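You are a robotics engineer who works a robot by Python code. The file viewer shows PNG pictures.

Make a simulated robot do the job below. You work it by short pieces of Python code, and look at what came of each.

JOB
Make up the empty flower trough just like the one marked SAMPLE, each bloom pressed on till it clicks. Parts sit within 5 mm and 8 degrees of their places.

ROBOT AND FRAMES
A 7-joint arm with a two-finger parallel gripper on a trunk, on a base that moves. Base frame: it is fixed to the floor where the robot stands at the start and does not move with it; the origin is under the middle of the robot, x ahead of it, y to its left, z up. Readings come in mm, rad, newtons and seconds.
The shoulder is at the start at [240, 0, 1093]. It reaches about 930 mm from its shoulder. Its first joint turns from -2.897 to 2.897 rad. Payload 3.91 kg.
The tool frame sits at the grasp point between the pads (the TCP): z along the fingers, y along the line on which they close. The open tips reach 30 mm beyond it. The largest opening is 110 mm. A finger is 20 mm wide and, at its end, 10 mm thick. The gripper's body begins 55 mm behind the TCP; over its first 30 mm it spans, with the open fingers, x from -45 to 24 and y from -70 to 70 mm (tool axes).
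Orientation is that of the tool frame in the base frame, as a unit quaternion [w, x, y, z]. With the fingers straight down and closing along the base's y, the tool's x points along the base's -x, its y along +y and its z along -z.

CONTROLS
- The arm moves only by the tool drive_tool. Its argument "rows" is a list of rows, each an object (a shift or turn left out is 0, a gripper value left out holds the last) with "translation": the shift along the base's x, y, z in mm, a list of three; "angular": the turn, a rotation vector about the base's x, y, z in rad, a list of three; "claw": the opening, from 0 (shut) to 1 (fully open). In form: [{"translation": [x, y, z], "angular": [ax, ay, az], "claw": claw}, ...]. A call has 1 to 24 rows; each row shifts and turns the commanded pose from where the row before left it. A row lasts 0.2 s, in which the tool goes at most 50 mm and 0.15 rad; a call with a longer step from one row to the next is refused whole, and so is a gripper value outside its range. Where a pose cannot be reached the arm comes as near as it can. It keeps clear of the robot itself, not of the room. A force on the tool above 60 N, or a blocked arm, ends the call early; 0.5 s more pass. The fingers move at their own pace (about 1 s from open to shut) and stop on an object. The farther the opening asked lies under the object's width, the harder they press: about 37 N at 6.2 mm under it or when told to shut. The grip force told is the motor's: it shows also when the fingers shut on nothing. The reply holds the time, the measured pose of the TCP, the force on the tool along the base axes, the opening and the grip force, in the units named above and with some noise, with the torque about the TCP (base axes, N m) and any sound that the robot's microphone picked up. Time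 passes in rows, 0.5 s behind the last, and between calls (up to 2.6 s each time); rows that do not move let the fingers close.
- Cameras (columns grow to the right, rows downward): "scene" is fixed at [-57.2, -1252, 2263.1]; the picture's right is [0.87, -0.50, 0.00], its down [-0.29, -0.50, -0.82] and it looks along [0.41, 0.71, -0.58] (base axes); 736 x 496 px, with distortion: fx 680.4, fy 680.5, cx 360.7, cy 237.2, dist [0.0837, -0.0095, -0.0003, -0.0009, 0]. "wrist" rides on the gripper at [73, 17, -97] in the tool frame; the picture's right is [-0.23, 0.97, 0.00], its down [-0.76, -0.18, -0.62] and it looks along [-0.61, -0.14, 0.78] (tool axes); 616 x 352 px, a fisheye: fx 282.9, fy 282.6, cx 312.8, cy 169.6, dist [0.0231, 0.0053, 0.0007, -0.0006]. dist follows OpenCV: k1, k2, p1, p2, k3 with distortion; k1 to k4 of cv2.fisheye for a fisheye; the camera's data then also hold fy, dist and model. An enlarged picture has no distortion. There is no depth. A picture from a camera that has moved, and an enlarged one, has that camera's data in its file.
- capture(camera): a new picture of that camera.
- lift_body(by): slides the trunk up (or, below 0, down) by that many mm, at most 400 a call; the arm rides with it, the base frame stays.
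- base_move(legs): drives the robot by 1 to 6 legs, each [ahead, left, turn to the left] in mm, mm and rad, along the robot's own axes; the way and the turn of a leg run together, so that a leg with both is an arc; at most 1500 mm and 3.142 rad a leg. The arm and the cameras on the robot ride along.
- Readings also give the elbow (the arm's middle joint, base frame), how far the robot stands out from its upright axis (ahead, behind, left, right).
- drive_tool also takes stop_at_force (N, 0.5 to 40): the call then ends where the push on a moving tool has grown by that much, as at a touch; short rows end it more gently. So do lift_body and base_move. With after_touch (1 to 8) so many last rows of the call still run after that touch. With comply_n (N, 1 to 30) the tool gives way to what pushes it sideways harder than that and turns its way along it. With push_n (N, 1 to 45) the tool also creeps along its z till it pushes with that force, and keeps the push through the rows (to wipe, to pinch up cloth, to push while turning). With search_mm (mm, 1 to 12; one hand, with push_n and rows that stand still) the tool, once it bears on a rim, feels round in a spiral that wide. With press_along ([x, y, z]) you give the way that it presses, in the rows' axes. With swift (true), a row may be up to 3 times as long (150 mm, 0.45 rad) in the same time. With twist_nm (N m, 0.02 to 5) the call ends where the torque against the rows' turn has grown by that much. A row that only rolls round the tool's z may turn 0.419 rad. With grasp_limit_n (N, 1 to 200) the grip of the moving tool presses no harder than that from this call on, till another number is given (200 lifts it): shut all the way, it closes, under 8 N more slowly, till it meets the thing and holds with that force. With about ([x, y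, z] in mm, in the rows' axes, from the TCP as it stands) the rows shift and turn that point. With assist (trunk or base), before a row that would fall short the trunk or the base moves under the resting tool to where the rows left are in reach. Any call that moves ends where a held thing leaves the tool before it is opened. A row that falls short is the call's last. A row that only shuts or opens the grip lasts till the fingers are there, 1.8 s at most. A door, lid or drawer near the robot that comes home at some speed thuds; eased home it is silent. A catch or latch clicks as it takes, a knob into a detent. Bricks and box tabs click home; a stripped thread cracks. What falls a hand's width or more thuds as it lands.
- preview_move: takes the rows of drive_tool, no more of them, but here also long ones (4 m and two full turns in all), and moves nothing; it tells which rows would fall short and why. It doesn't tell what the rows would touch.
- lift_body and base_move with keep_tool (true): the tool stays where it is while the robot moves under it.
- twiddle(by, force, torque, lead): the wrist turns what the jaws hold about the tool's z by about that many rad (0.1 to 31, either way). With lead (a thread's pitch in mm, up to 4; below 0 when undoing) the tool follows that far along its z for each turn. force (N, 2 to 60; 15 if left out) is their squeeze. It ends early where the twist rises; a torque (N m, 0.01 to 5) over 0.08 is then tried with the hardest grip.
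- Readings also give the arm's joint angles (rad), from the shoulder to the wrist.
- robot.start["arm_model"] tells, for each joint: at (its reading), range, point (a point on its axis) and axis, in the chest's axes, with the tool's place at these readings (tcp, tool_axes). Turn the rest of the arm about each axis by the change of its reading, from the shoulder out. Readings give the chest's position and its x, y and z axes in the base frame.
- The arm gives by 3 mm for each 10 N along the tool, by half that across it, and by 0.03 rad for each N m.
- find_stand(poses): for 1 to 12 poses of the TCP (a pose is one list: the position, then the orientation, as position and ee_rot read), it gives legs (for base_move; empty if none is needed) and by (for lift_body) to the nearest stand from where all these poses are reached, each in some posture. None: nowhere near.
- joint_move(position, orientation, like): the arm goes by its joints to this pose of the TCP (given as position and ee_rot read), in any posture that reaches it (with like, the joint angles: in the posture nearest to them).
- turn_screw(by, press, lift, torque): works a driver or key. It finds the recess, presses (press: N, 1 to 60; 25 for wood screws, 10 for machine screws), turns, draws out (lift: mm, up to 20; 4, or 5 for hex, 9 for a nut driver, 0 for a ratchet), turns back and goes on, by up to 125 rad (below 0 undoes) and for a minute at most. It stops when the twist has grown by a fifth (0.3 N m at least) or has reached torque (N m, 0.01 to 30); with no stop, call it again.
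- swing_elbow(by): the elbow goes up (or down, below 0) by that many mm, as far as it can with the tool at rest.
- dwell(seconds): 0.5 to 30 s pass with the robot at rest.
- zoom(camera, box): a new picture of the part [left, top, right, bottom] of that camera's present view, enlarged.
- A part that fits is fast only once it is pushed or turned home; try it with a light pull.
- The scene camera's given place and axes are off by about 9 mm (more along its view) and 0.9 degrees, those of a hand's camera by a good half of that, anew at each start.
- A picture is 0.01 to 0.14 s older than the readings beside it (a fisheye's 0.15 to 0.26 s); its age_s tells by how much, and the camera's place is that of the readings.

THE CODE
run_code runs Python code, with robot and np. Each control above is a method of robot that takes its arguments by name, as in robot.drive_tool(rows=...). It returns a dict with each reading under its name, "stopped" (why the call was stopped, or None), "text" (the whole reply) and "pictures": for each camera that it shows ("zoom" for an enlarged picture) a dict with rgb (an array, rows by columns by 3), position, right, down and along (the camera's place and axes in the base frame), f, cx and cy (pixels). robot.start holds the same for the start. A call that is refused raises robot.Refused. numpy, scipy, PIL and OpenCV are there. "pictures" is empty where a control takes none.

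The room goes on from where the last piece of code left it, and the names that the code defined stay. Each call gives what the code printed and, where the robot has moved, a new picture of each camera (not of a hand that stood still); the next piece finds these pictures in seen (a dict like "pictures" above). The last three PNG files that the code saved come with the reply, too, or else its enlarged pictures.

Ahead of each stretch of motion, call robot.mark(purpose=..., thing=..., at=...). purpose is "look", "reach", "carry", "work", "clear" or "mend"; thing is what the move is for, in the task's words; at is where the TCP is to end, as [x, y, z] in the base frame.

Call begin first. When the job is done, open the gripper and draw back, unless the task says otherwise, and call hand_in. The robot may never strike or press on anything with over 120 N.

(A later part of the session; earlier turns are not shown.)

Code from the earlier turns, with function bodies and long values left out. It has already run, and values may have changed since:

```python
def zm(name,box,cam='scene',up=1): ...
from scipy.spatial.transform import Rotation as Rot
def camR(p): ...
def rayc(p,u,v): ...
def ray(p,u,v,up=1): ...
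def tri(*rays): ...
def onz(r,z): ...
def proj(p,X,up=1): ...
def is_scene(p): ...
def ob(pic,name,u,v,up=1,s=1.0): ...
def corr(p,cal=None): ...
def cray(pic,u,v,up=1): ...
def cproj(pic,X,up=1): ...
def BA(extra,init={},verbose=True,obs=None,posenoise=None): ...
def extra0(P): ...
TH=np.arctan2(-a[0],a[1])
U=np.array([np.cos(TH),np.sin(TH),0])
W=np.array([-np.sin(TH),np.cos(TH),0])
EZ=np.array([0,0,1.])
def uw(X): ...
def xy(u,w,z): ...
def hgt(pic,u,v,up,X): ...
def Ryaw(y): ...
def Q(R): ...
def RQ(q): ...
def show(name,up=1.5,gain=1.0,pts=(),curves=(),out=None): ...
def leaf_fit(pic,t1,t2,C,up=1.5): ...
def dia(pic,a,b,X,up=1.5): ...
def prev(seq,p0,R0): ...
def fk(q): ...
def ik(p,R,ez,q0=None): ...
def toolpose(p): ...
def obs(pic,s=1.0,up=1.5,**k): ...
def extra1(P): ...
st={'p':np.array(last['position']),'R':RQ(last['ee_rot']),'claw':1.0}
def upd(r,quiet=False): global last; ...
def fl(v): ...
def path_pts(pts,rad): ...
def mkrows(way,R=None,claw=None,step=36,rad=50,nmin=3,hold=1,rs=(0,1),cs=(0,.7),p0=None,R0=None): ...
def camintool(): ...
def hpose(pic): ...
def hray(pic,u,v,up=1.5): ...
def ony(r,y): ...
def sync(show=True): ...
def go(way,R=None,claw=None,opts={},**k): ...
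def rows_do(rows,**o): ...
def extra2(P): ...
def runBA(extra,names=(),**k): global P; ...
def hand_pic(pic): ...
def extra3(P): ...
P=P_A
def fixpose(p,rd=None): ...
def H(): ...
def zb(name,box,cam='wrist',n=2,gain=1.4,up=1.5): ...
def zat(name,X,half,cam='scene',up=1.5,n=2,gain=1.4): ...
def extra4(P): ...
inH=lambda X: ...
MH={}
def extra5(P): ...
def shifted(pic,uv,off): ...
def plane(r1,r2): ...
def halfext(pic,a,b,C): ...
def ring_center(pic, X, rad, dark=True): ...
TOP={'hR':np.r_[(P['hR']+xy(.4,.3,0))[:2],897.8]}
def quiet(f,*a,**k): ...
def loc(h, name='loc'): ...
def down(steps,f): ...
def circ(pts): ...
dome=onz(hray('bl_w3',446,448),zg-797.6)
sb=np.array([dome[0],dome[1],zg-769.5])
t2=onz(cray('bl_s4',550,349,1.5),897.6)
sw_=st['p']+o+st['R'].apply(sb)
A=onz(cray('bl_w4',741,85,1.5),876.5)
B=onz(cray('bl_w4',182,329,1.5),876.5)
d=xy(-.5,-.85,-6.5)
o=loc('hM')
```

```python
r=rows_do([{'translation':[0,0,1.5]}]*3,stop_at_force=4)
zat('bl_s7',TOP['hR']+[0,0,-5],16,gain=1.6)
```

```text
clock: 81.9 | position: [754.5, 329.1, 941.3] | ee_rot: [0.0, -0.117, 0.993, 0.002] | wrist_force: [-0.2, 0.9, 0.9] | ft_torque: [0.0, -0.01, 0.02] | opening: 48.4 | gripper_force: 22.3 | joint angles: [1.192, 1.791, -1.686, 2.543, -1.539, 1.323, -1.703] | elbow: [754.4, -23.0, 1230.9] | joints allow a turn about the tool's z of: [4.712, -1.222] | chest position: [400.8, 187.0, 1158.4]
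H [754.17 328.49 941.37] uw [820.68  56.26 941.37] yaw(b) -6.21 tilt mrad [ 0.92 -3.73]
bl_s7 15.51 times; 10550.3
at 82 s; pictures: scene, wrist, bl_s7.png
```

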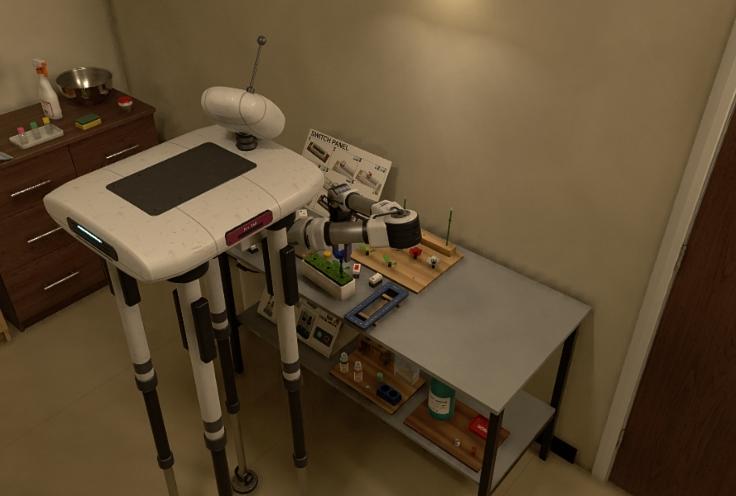

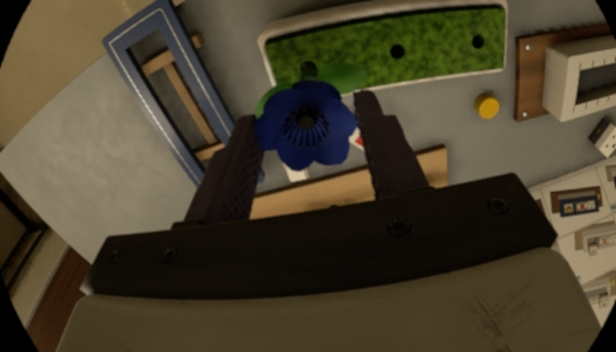

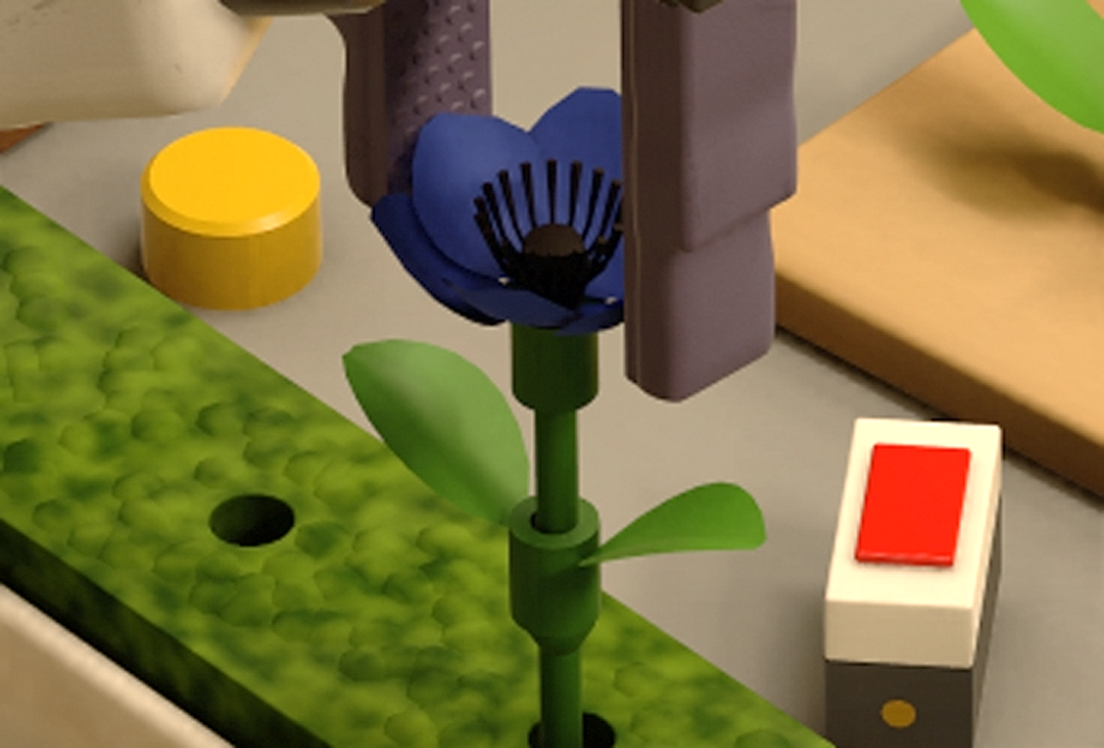

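```python
r=down([1.5]*5,4); print(st['p'][2]-sb[2])
robot.mark(purpose='clear',thing='blue bloom',at=fl(st['p']+[0,0,40]))
rows_do([{'claw':64/110}])
runBA(extra5,('s1t','s1k','s1h','s3k','s3h','hR','hM','hL','l1','l2','rd','wh'),posenoise=(0.001,0.4))
tS,RS=hpose('w0')
for n,uv,z in [('rail near',(511,477),-55),('rail far',(647,418),-55)]: print(n,RS.inv().apply(onz(cray('hand',*uv,1.5),tS[2]-z)-tS))
print([onz(hray('d_moss',*uv),-55) for uv in [(828,641)]])
for z in (1010,1020,1030): print(uw(onz(cray('card',883,253,1.5),z)))
```

```text
clock: 83.5 | position: [754.2, 328.6, 937.5] | ee_rot: [0.0, -0.117, 0.993, 0.002] | wrist_force: [-0.1, -0.5, 1.4] | ft_torque: [-0.04, -0.01, -0.01] | opening: 48.4 | gripper_force: 22.3 | joint angles: [1.185, 1.785, -1.7, 2.539, -1.552, 1.318, -1.702] | elbow: [754.1, -20.7, 1229.1] | joints allow a turn about the tool's z of: [4.712, -1.222] | chest position: [400.7, 187.0, 1158.4] | stopped in row 5: the force on the tool changed by as much as was asked; the commanded pose now lies on the row's line, as far along as the tool got
H [753.97 328.63 937.8 ] uw [820.54  56.45 937.8 ] yaw(b) -6.18 tilt mrad [ 1.12 -2.93]
887.3343035773298
clock: 84.2 | position: [754.2, 328.6, 937.5] | ee_rot: [0.0, -0.117, 0.993, 0.002] | wrist_force: [0.1, 0.9, -0.3] | mean force: [-0.03, -0.71, 0.48] | ft_torque: [-0.01, -0.02, -0.02] | opening: 64.2 | gripper_force: 0.0 | joint angles: [1.187, 1.785, -1.7, 2.539, -1.552, 1.318, -1.702] | elbow: [754.1, -20.7, 1229.1] | joints allow a turn about the tool's z of: [4.712, -1.222] | chest position: [400.8, 187.0, 1158.4]
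H [753.97 328.62 937.8 ] uw [820.54  56.45 937.8 ] yaw(b) -6.18 tilt mrad [ 1.12 -2.88]
scene [ 0.01 -0.7  -0.42 -8.81 12.54 11.52] [0.11 0.09 0.09 2.28 2.65 2.24]
wrist [ 0.18 -0.11 -0.12  3.02  5.27  4.02] [0.12 0.09 0.09 0.32 0.4  0.45]
hL [721.07 465.13 813.3 ] sd [0.41 0.45 0.56] uw [835.37 196.08 813.3 ]
hM [737.37 397.09 813.3 ] sd [0.4  0.44 0.56] uw [827.89 126.52 813.3 ]
hR [753.68 329.05 813.31] sd [0.42 0.45 0.56] uw [820.4   56.95 813.31]
l1 [928.33 460.41 787.67] sd [0.36 0.43 0.52] uw [1029.01  122.06  787.67]
l2 [963.32 361.51 787.67] sd [0.39 0.42 0.52] uw [1028.78   17.15  787.67]
rd [1065.93  355.27  797.85] sd [0.42 0.37 0.54] uw [1123.34  -23.17  797.85]
s1h [1118.77  522.4   801.57] sd [0.39 0.41 0.57] uw [1229.22  116.52  801.57]
s1k [1121.66  522.1   875.52] sd [0.41 0.55 0.79] uw [1231.84  115.27  875.52]
s1t [1123.05  521.48  926.35] sd [0.4  0.52 0.61] uw [1232.94  114.22  926.35]
s3h [1185.05  333.76  801.67] sd [0.48 0.37 0.56] uw [1228.33  -83.42  801.67]
s3k [1189.06  332.41  911.49] sd [0.46 0.4  0.57] uw [1231.65  -86.03  911.49]
wh [1092.41  279.85  797.85] sd [0.48 0.41 0.54] uw [1122.96 -103.1   797.85]
rms 0.47424527136326994 []
pose dev max [0.54 0.62 2.6  1.23 2.14 0.86] extra [
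rail near [ 19.96 -54.42 -55.01]
rail far [-25.91 -52.36 -55.03]
[array([ 20.99,  55.76, -55.  ])]
[1284.35  219.27 1010.  ]
[1270.09  208.17 1020.  ]
[1255.83  197.08 1030.  ]
at 84 s; pictures: scene, wrist
```

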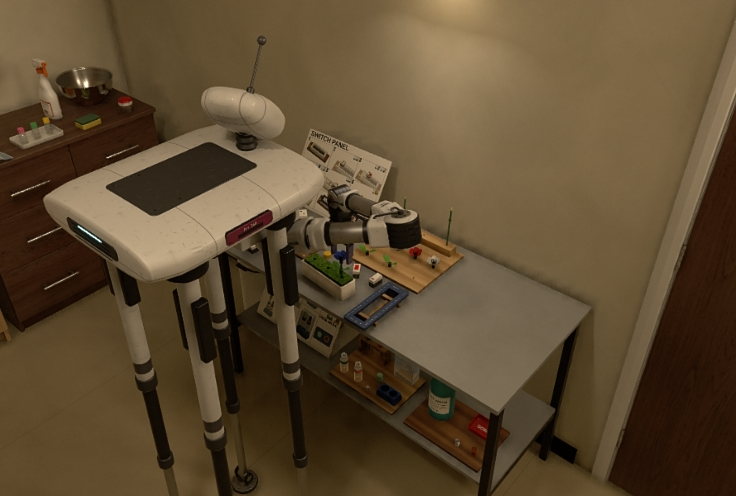

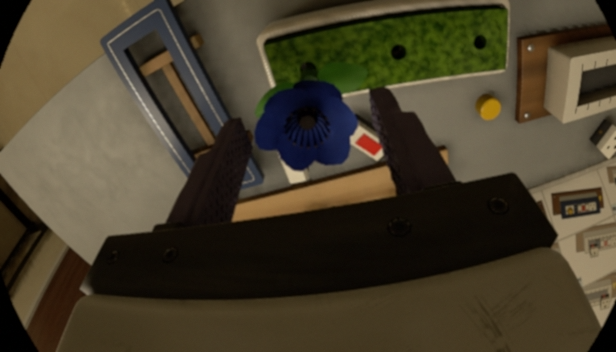

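```python
for n in MH: MH[n]=np.r_[(P[n]+xy({'hL':.48,'hM':.55,'hR':.7}[n],-1.08,0))[:2],827.3]
def Rlean(axis,yawdeg):
    axis=axis/np.linalg.norm(axis); return Rot.from_rotvec(np.cross(EZ,axis))*Ryaw(TH+np.radians(yawdeg))
ax1=xy(.029,-.018,1); ax1/=np.linalg.norm(ax1); Rs=Rlean(ax1,-10)
g1=P['s1k']+36.5*ax1; hov=g1+68*ax1
robot.mark(purpose='reach',thing='medium stem',at=fl(g1))
go([st['p']+[0,0,62],hov+28*ax1,hov],Rs,claw=26/110,step=42,rad=36,rs=(.2,.9),cs=(.35,1),hold=2)
zb('s1_w3',[250,30,370,150],gain=1.6)
zat('s1_s',P['s1k'],22,gain=1.4)
zat('bl_s8',TOP['hR']+[0,0,-25],18,gain=1.6)
```

```text
clock: 88.3 | position: [1125.6, 521.3, 979.9] | ee_rot: [-0.017, -0.083, 0.996, 0.005] | wrist_force: [-0.3, -0.3, -1.0] | mean force: [-0.03, -0.28, -0.08] | ft_torque: [-0.03, -0.02, 0.05] | opening: 26.1 | gripper_force: 0.0 | joint angles: [0.225, 1.656, -1.705, 0.663, -1.382, 1.574, -2.538] | elbow: [848.6, 294.8, 1186.1] | joints allow a turn about the tool's z of: [5.585, -0.349] | chest position: [400.8, 187.0, 1158.4]
H [1125.58  520.82  979.97] uw [1235.11  112.75  979.97] yaw(b) -10.14 tilt mrad [33.9  -7.74]
s1_w3 4.59 times;  1298.3
s1_s 11.34 times; 7718.1
bl_s8 13.87 times; 9434.6
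at 88 s; pictures: scene, wrist, s1_w3.png, s1_s.png, bl_s8.png
```

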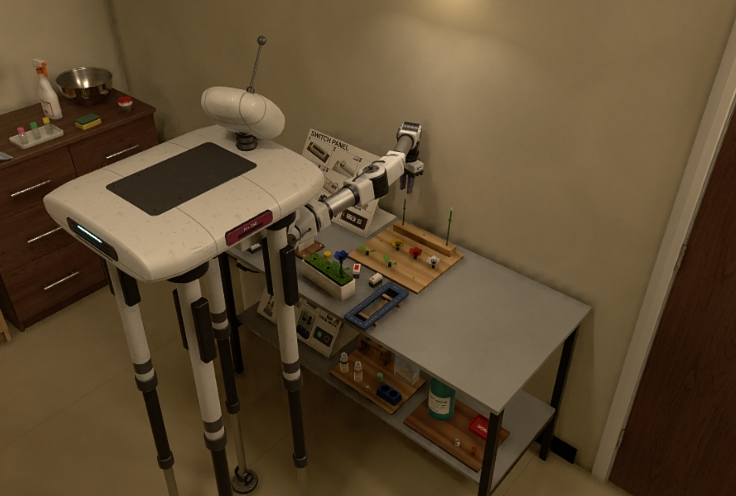

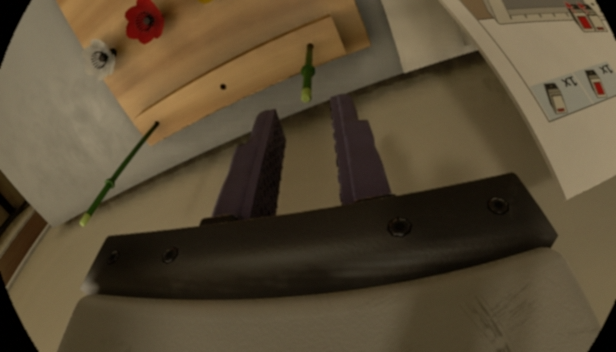

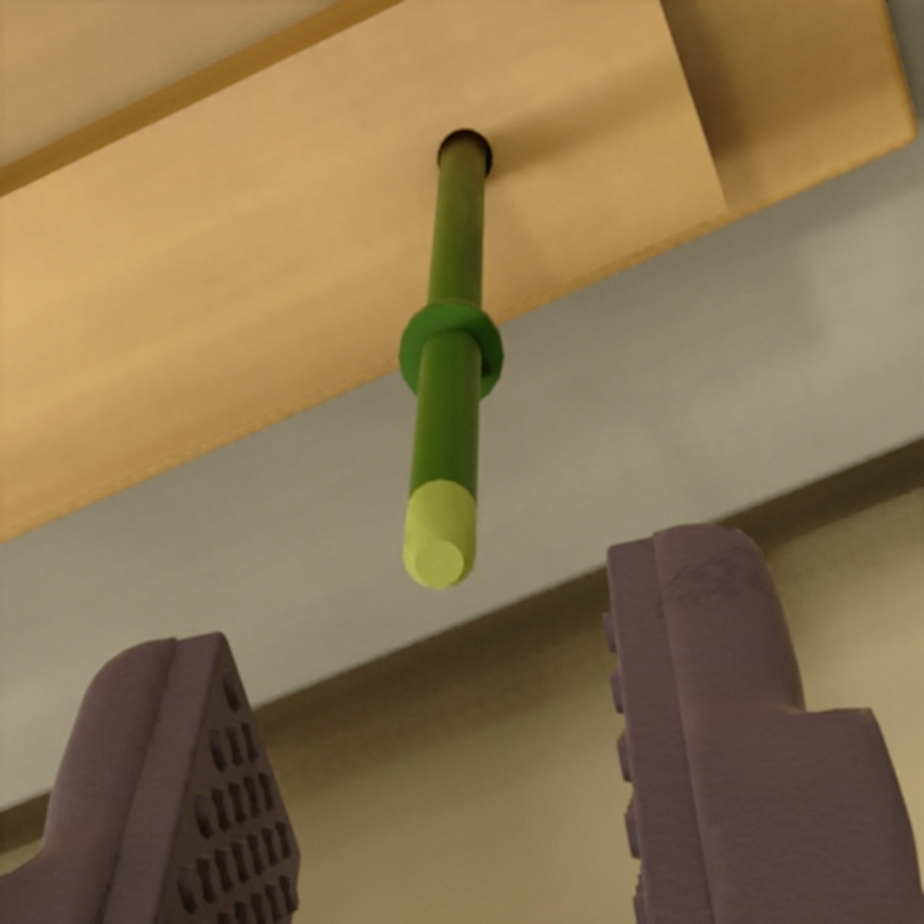

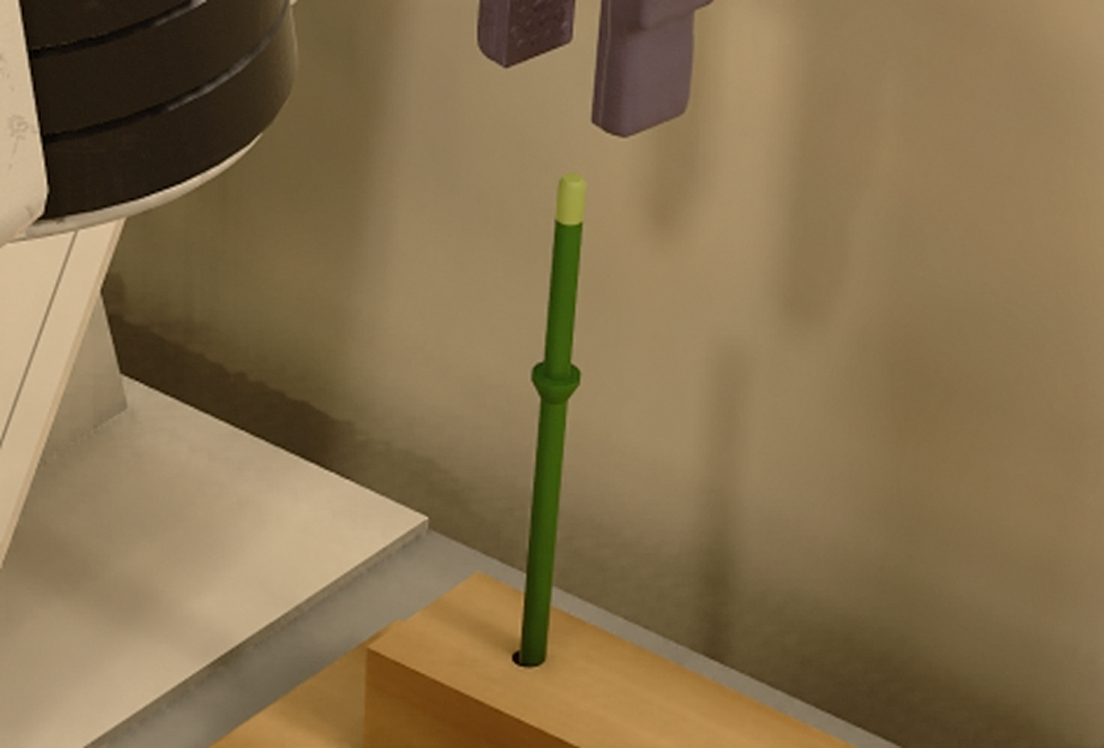

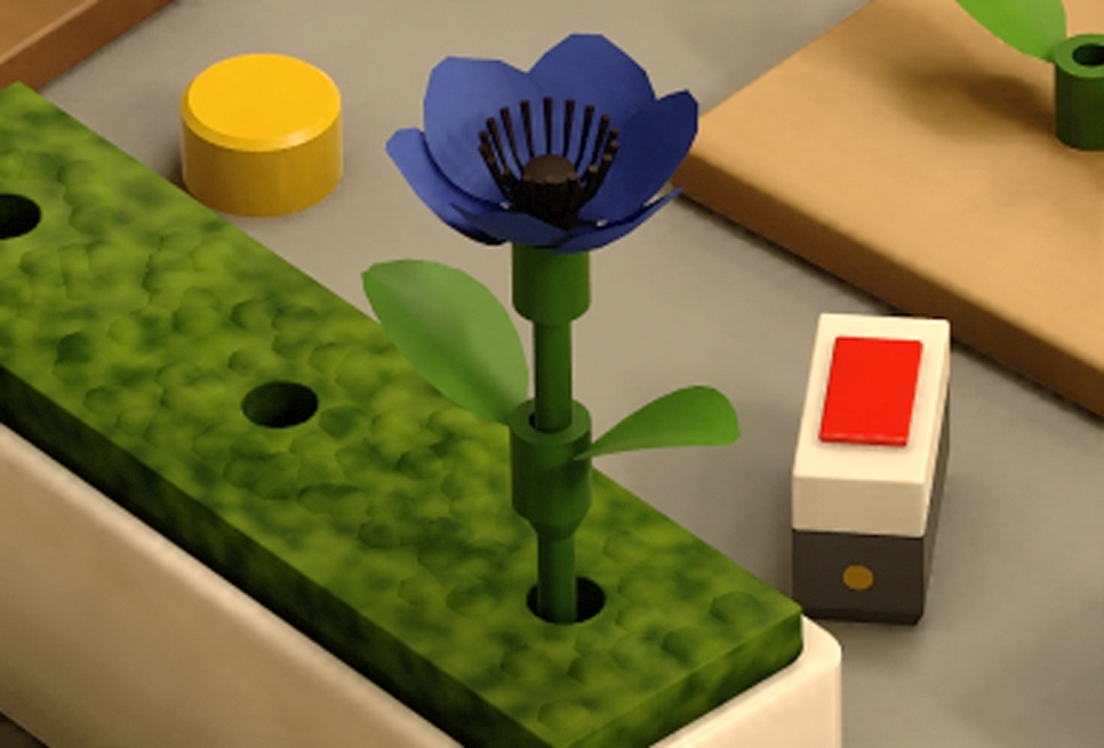

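```python
for n,uv in dict(s1t=(439,565),s1k=(451.5,356),s1h=(465,160)).items(): print(n,inH(onz(cray('s1_w3',*uv,1.5),P[n][2])))
zb('s3_w2',[65,110,175,240],gain=1.6)
r=go(st['p']-68*ax1+xy(-.3,0,0),None,step=20,hold=2)
zb('s1_w4',[250,50,390,220],gain=2.2)
```

```text
s1t [ 0.29 -0.87 53.65]
s1k [  0.21  -0.59 104.52]
s1h [  0.89   0.3  178.54]
s3_w2 3.28 times;  927.9
clock: 90.0 | position: [1123.2, 522.2, 913.5] | ee_rot: [-0.017, -0.083, 0.996, 0.005] | wrist_force: [-0.2, -0.3, -0.4] | mean force: [0.23, -0.42, -0.56] | ft_torque: [-0.04, 0.01, 0.01] | opening: 26.1 | gripper_force: 0.2 | joint angles: [0.23, 1.567, -1.735, 0.682, -1.415, 1.482, -2.527] | elbow: [854.0, 290.8, 1150.2] | joints allow a turn about the tool's z of: [5.585, -0.349] | chest position: [400.8, 187.0, 1158.4]
H [1123.05  521.85  913.36] uw [1233.06  114.57  913.36] yaw(b) -10.12 tilt mrad [34.05 -7.95]
s1_w4 3.38 times;  956.1
at 90 s; pictures: scene, wrist, s3_w2.png, s1_w4.png
```

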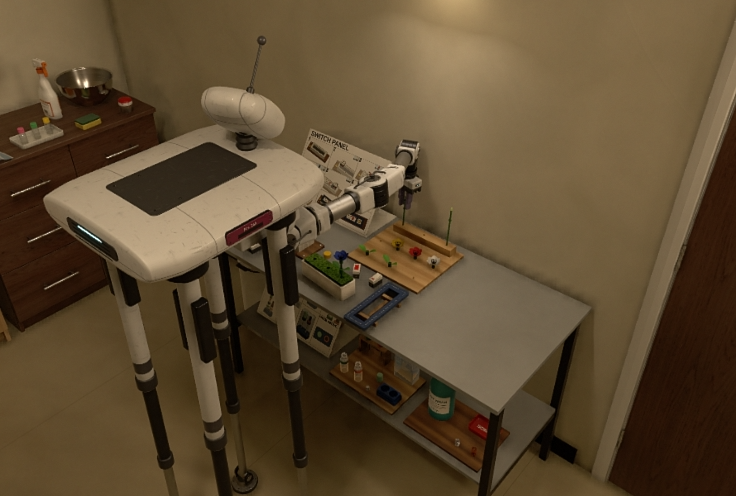

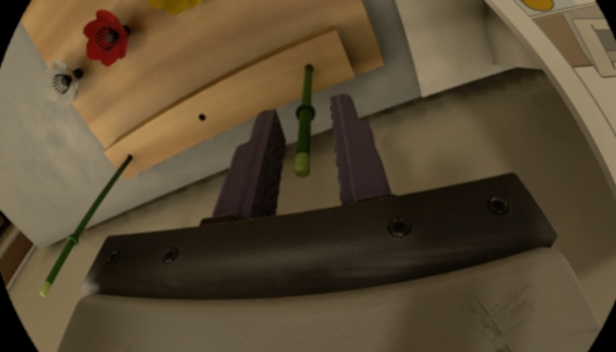

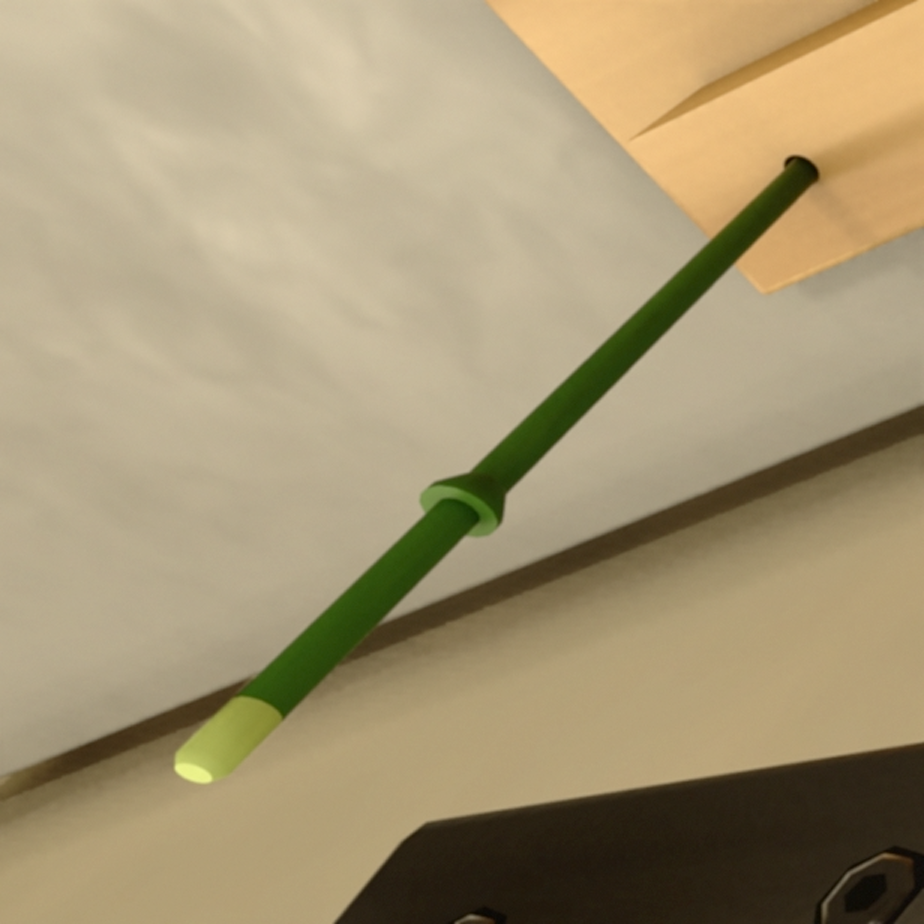

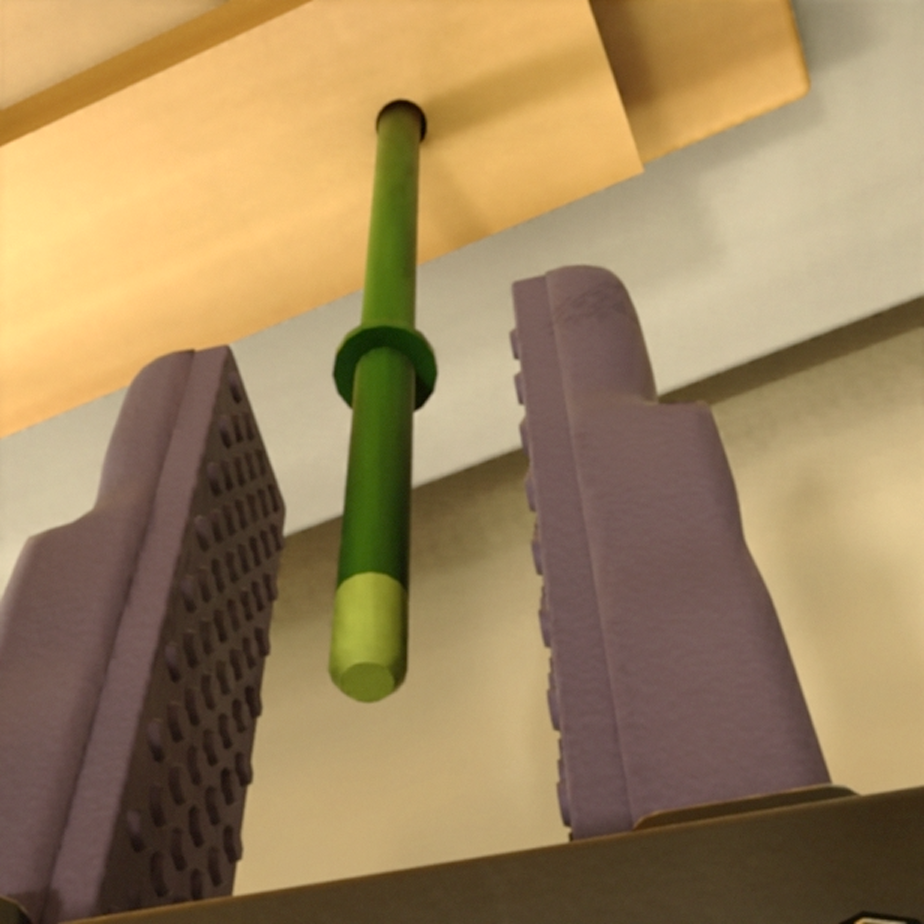

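```python
for n,uv in dict(s1t=(368,682),s1k=(385.5,375),s1h=(401.5,125)).items(): print(n,inH(onz(cray('s1_w4',*uv,1.5),P[n][2])))
zg=st['p'][2]
r=rows_do([{'claw':0.0}],grasp_limit_n=32)
assert 3<r['opening']<7.5 and np.linalg.norm(r['wrist_force'])<4
def carry_stem(axis,h,zg,yaw,thing,clear=35):
    tipL=zg-772; hov=np.r_[P[h][:2],835+tipL]; p0=st['p'].copy()
    robot.mark(purpose='carry',thing=thing,at=fl(np.r_[P[h][:2],777.5+tipL]))
    rr=mkrows([p0+axis*100,hov+[0,0,clear],hov],Ryaw(TH+np.radians(yaw)),p0=p0+axis*36,step=46,rad=45,hold=2,rs=(.1,.9))
    rr[1]['translation']=fl(np.add(rr[0]['translation'],rr[1]['translation'])); rr[1]['angular']=fl(np.add(rr[0]['angular'],rr[1]['angular']))
    rows=[{'translation':fl(axis*z)} for z in (3,7,11,15)]+rr[1:]
    pv=robot.preview_move(rows=rows); print(len(rows),pv['text']); assert 'every row' in pv['text']
    rows_do(rows)
carry_stem(ax1,'hL',zg,-10,'medium stem')
zb('i1_w',[275,25,345,105],gain=2.2)
zat('i1_s',P['hL']+[0,0,25],14,gain=1.6)
```

```text
s1t [ -0.88  -1.39 -13.05]
s1k [-1.32 -1.23 37.81]
s1h [  0.03  -0.12 111.85]
clock: 91.2 | position: [1123.2, 522.1, 913.6] | ee_rot: [-0.017, -0.083, 0.996, 0.005] | wrist_force: [0.3, 0.5, 0.5] | mean force: [-0.12, 0.12, -0.06] | ft_torque: [0.03, -0.01, 0.0] | opening: 5.3 | gripper_force: 36.7 | joint angles: [0.23, 1.567, -1.735, 0.682, -1.415, 1.482, -2.527] | elbow: [851.3, 290.5, 1153.1] | joints allow a turn about the tool's z of: [5.585, -0.349] | chest position: [400.8, 187.0, 1158.4]
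H [1123.06  521.74  913.47] uw [1233.04  114.47  913.47] yaw(b) -10.12 tilt mrad [33.96 -7.9 ]
21 every row is in reach
clock: 95.5 | position: [720.9, 464.8, 974.2] | ee_rot: [-0.001, -0.081, 0.997, 0.001] | wrist_force: [-0.2, 0.1, 0.3] | mean force: [-0.15, 0.23, -0.54] | ft_torque: [0.0, -0.02, 0.02] | opening: 5.3 | gripper_force: 37.2 | joint angles: [0.7, 1.859, -1.616, 2.377, -1.396, 1.333, -1.319] | elbow: [832.0, 129.1, 1261.1] | joints allow a turn about the tool's z of: [4.363, -1.571] | chest position: [400.8, 187.0, 1157.9]
H [721.34 464.75 974.69] uw [835.5  195.63 974.69] yaw(b) -10.27 tilt mrad [ 1.63 -1.17]
i1_w 6.63 times;  1875.9
i1_s 15.51 times; 10550.3
at 96 s; pictures: scene, wrist, i1_w.png, i1_s.png
```

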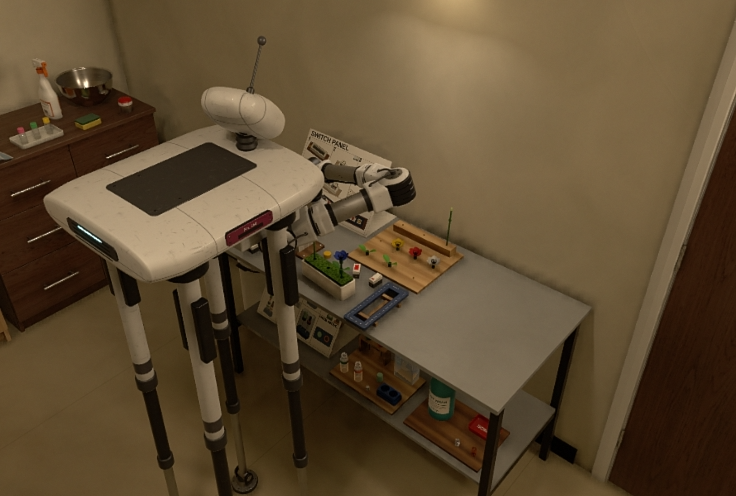

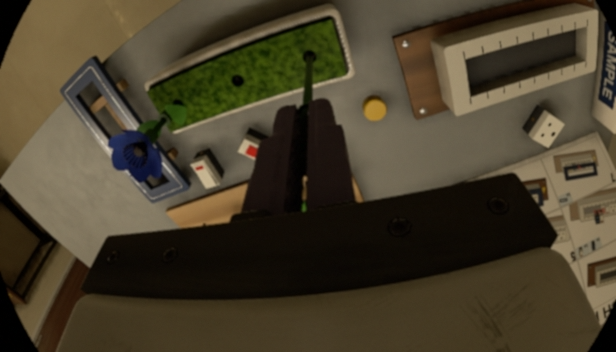

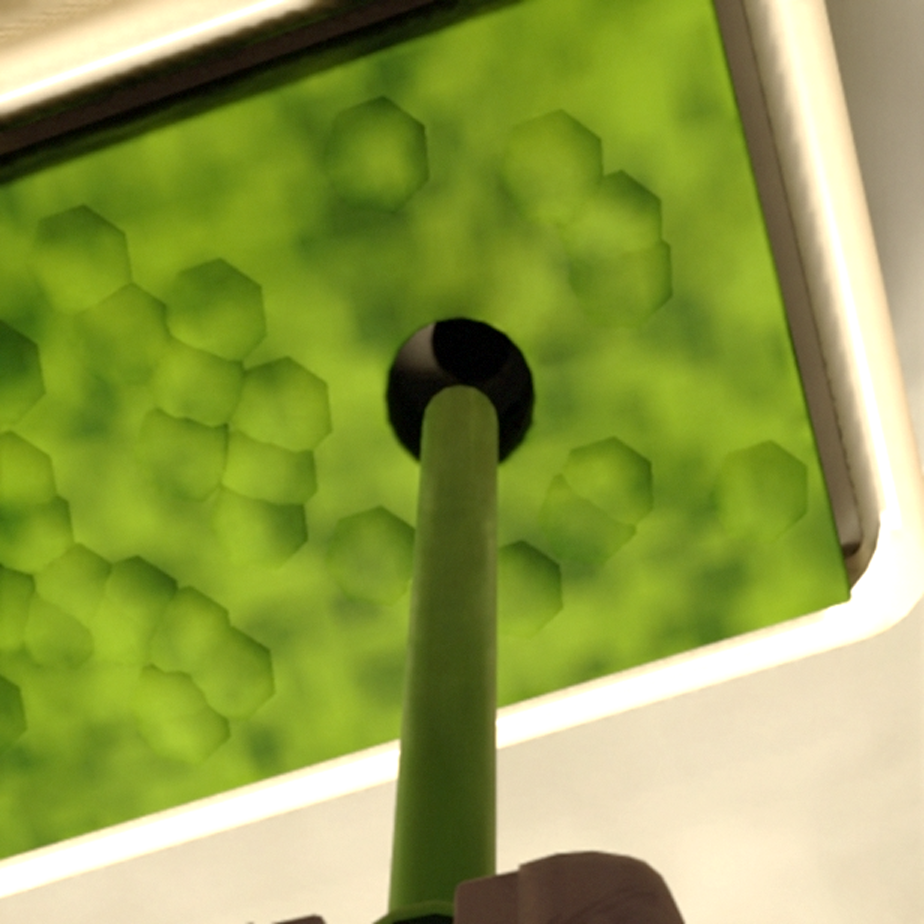

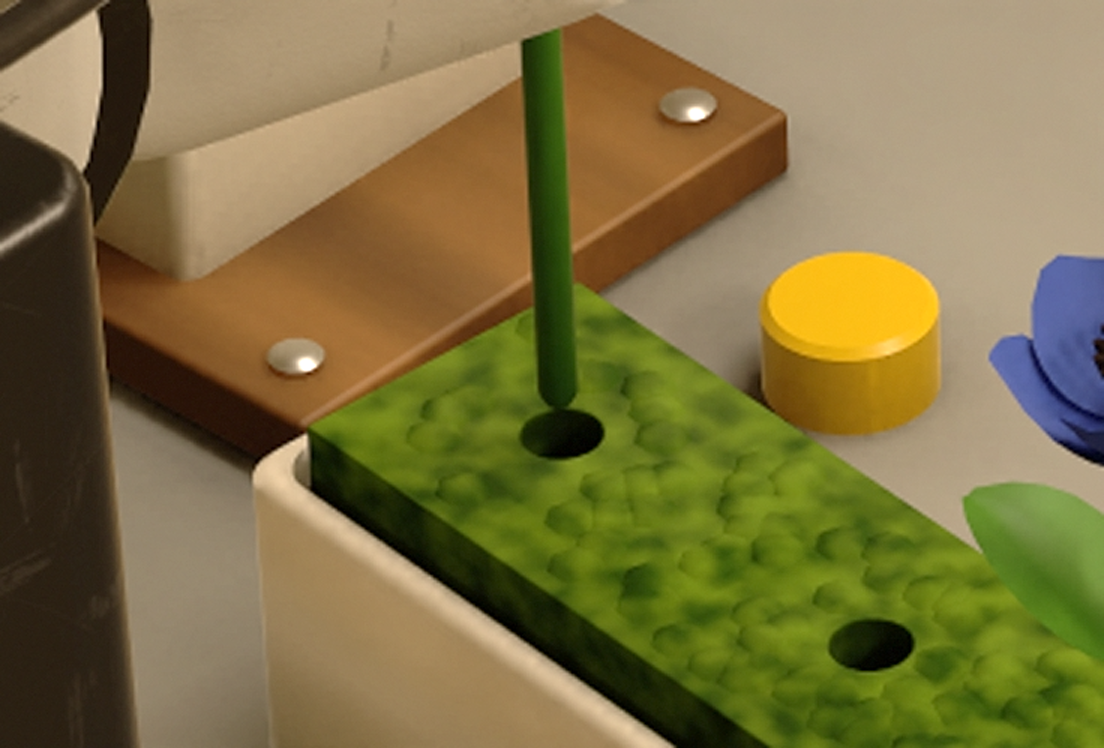

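```python
off=P['hL']-onz(cray('i1_w',471,338,1.5),P['hL'][2]); print('off',uw(off),uw(MH['hL']-onz(cray('i1_w',460.5,396,1.5),827.3)))
print('moss hole scene',uw(onz(cray('i1_s',562,434,1.5),827.3)-P['hL']))
tip,e=tri(shifted('i1_w',(460,426),off),cray('i1_s',558,393,1.5)); print('tip',uw(tip-P['hL']),e,inH(tip-off))
n1=plane(cray('i1_s',542,50,1.5),cray('i1_s',558,393,1.5)); n2=plane(cray('i1_w',460,426,1.5),cray('i1_w',443.5,880,1.5))
a=np.cross(n1,n2);a/=a[2];print('lean',uw(a)*1000)
zb('samp_w',[570,0,616,130],gain=1.8)
```

```text
off [ 0.06 -0.57  0.  ] [-0.   -0.56  0.  ]
moss hole scene [ 0.3  -1.06 14.  ]
tip [ 0.44 -0.96 21.65] [0.3, 0.3] [ -0.44  -0.09 139.74]
lean [   1.35   -1.97 1000.  ]
samp_w 1.11 times;  315.4
at 96 s; pictures: samp_w.png
```

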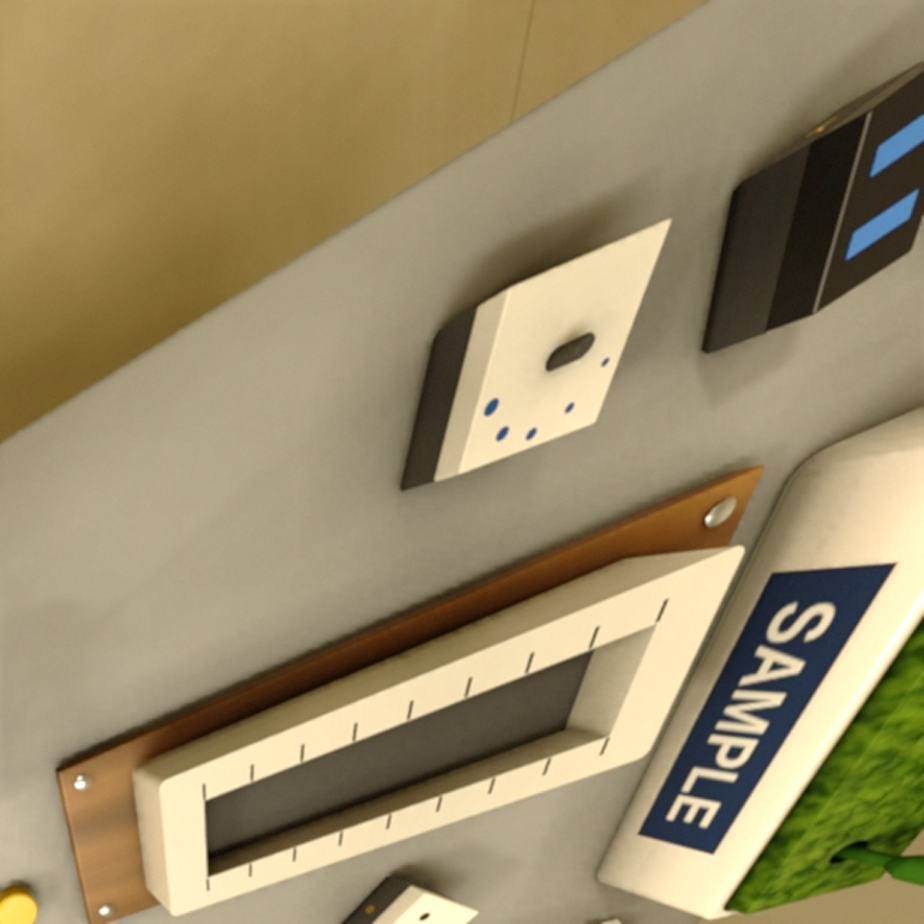

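```python
def insert_stem(du,dw):
    rows=[{'translation':fl(xy(du*.6,dw*.6,-3))},{'translation':fl(xy(du*.4,dw*.4,-4.5))}]+[{'translation':[0,0,-4.5]}]*2+[{'translation':[0,0,-2.5]}]*3+[{'translation':[0,0,-4.3]}]*6+[{'translation':[0,0,-2.5]}]*5
    return rows_do(rows,stop_at_force=4)
r=insert_stem(-.4,.9)
print('base z',st['p'][2]-139.74)
zat('i1_s2',P['hL']+[0,0,25],14,gain=1.6)
```

```text
clock: 99.5 | position: [719.3, 465.2, 919.6] | ee_rot: [-0.001, -0.081, 0.997, 0.001] | wrist_force: [0.9, 0.0, 0.0] | ft_torque: [0.02, -0.01, -0.03] | opening: 5.3 | gripper_force: 37.4 | joint angles: [0.653, 1.794, -1.777, 2.375, -1.559, 1.267, -1.272] | elbow: [843.7, 143.6, 1232.3] | joints allow a turn about the tool's z of: [4.189, -1.571] | chest position: [400.7, 187.0, 1157.8] | stopped in row 17: the force on the tool changed by as much as was asked; the commanded pose now lies on the row's line, as far along as the tool got
H [719.67 465.11 919.14] uw [834.04 196.53 919.14] yaw(b) -10.28 tilt mrad [ 1.54 -0.93]
base z 779.4023478981524
i1_s2 15.51 times; 10550.3
at 100 s; pictures: scene, wrist, i1_s2.png
```

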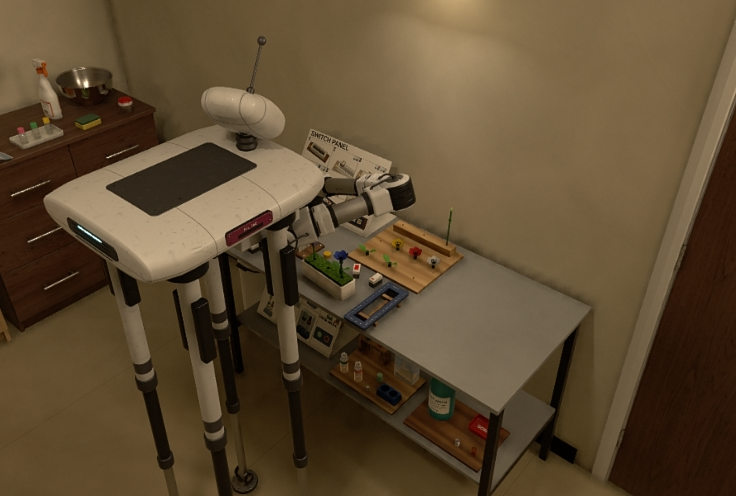

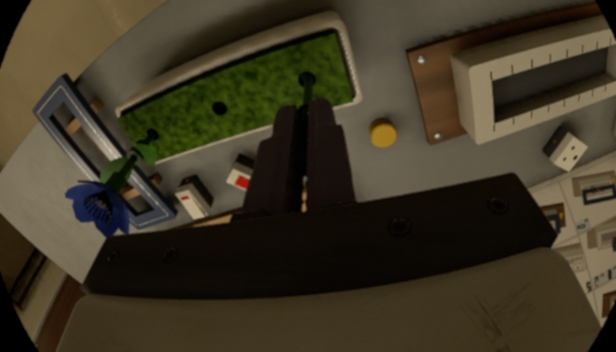

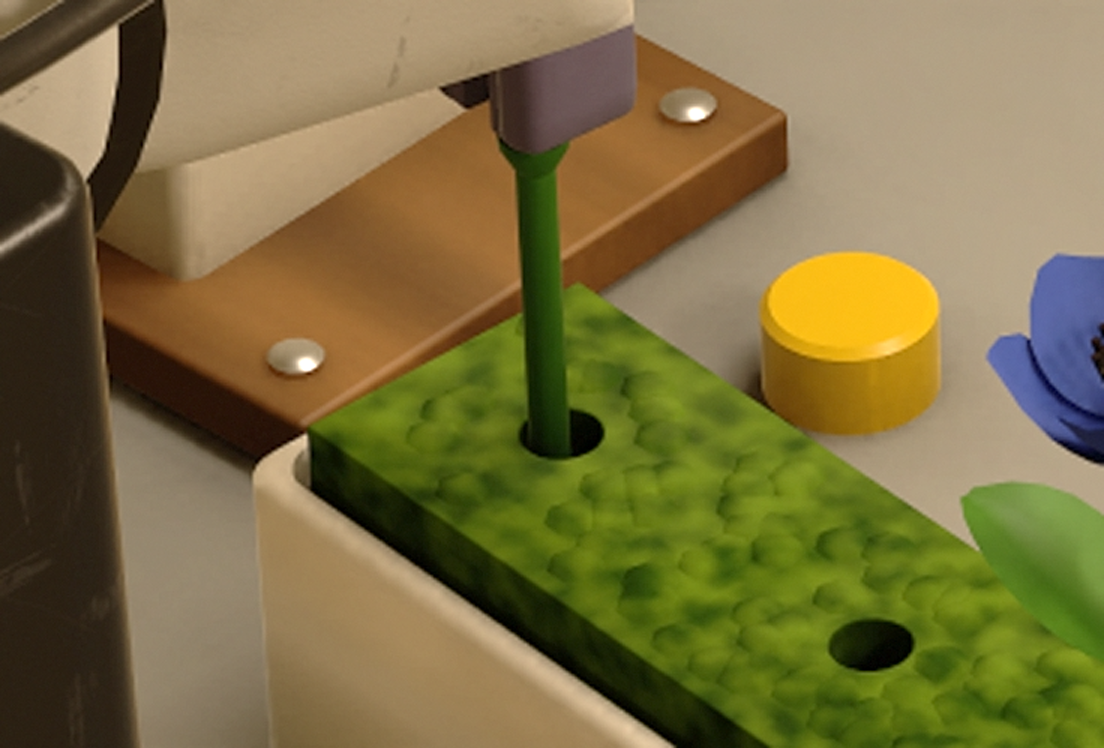

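```python
robot.mark(purpose='clear',thing='medium stem',at=fl(st['p']+[0,0,60]))
rows_do([{'claw':28/110}])
zb('i1_w3',[250,50,390,220],gain=2.2)
hov=np.r_[P['l1'][:2],838]
robot.mark(purpose='reach',thing='leaf collar',at=fl(np.r_[P['l1'][:2],802.5]))
go([st['p']+[0,0,100],hov+[0,0,90],hov],Ryaw(TH+np.radians(-82)),step=38,rad=42,rs=(.2,.9),hold=2)
zb('l1_w',[230,20,390,190],gain=1.5)
zat('i1_s3',P['hL']+[0,0,70],20,gain=1.6)
```

```text
clock: 100.3 | position: [719.2, 465.2, 919.6] | ee_rot: [-0.001, -0.081, 0.997, 0.001] | wrist_force: [0.5, 0.2, 0.4] | mean force: [0.04, 0.05, 0.16] | ft_torque: [0.03, -0.01, -0.06] | opening: 28.0 | gripper_force: 0.0 | joint angles: [0.653, 1.794, -1.777, 2.375, -1.559, 1.267, -1.272] | elbow: [843.7, 143.6, 1232.3] | joints allow a turn about the tool's z of: [4.189, -1.571] | chest position: [400.8, 187.0, 1157.9]
H [719.61 465.1  919.14] uw [833.98 196.55 919.14] yaw(b) -10.27 tilt mrad [ 1.57 -0.83]
i1_w3 3.38 times;  956.1
clock: 104.8 | position: [928.2, 461.5, 837.7] | ee_rot: [0.0, 0.517, 0.856, 0.001] | wrist_force: [0.4, -0.3, 0.8] | mean force: [0.24, 0.34, -0.12] | ft_torque: [-0.01, -0.01, 0.01] | opening: 28.0 | gripper_force: 0.0 | joint angles: [0.661, 1.67, -1.955, 1.78, -1.55, 1.173, -0.623] | elbow: [846.6, 136.7, 1181.9] | joints allow a turn about the tool's z of: [3.665, -2.269] | chest position: [400.8, 187.0, 1157.9]
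H [928.63 460.86 837.26] uw [1029.45  122.38  837.26] yaw(b) -81.89 tilt mrad [ 0.06 -1.93]
l1_w 3.24 times;  916.7
i1_s3 12.49 times; 8496.4
at 105 s; pictures: scene, wrist, i1_w3.png, l1_w.png, i1_s3.png
```

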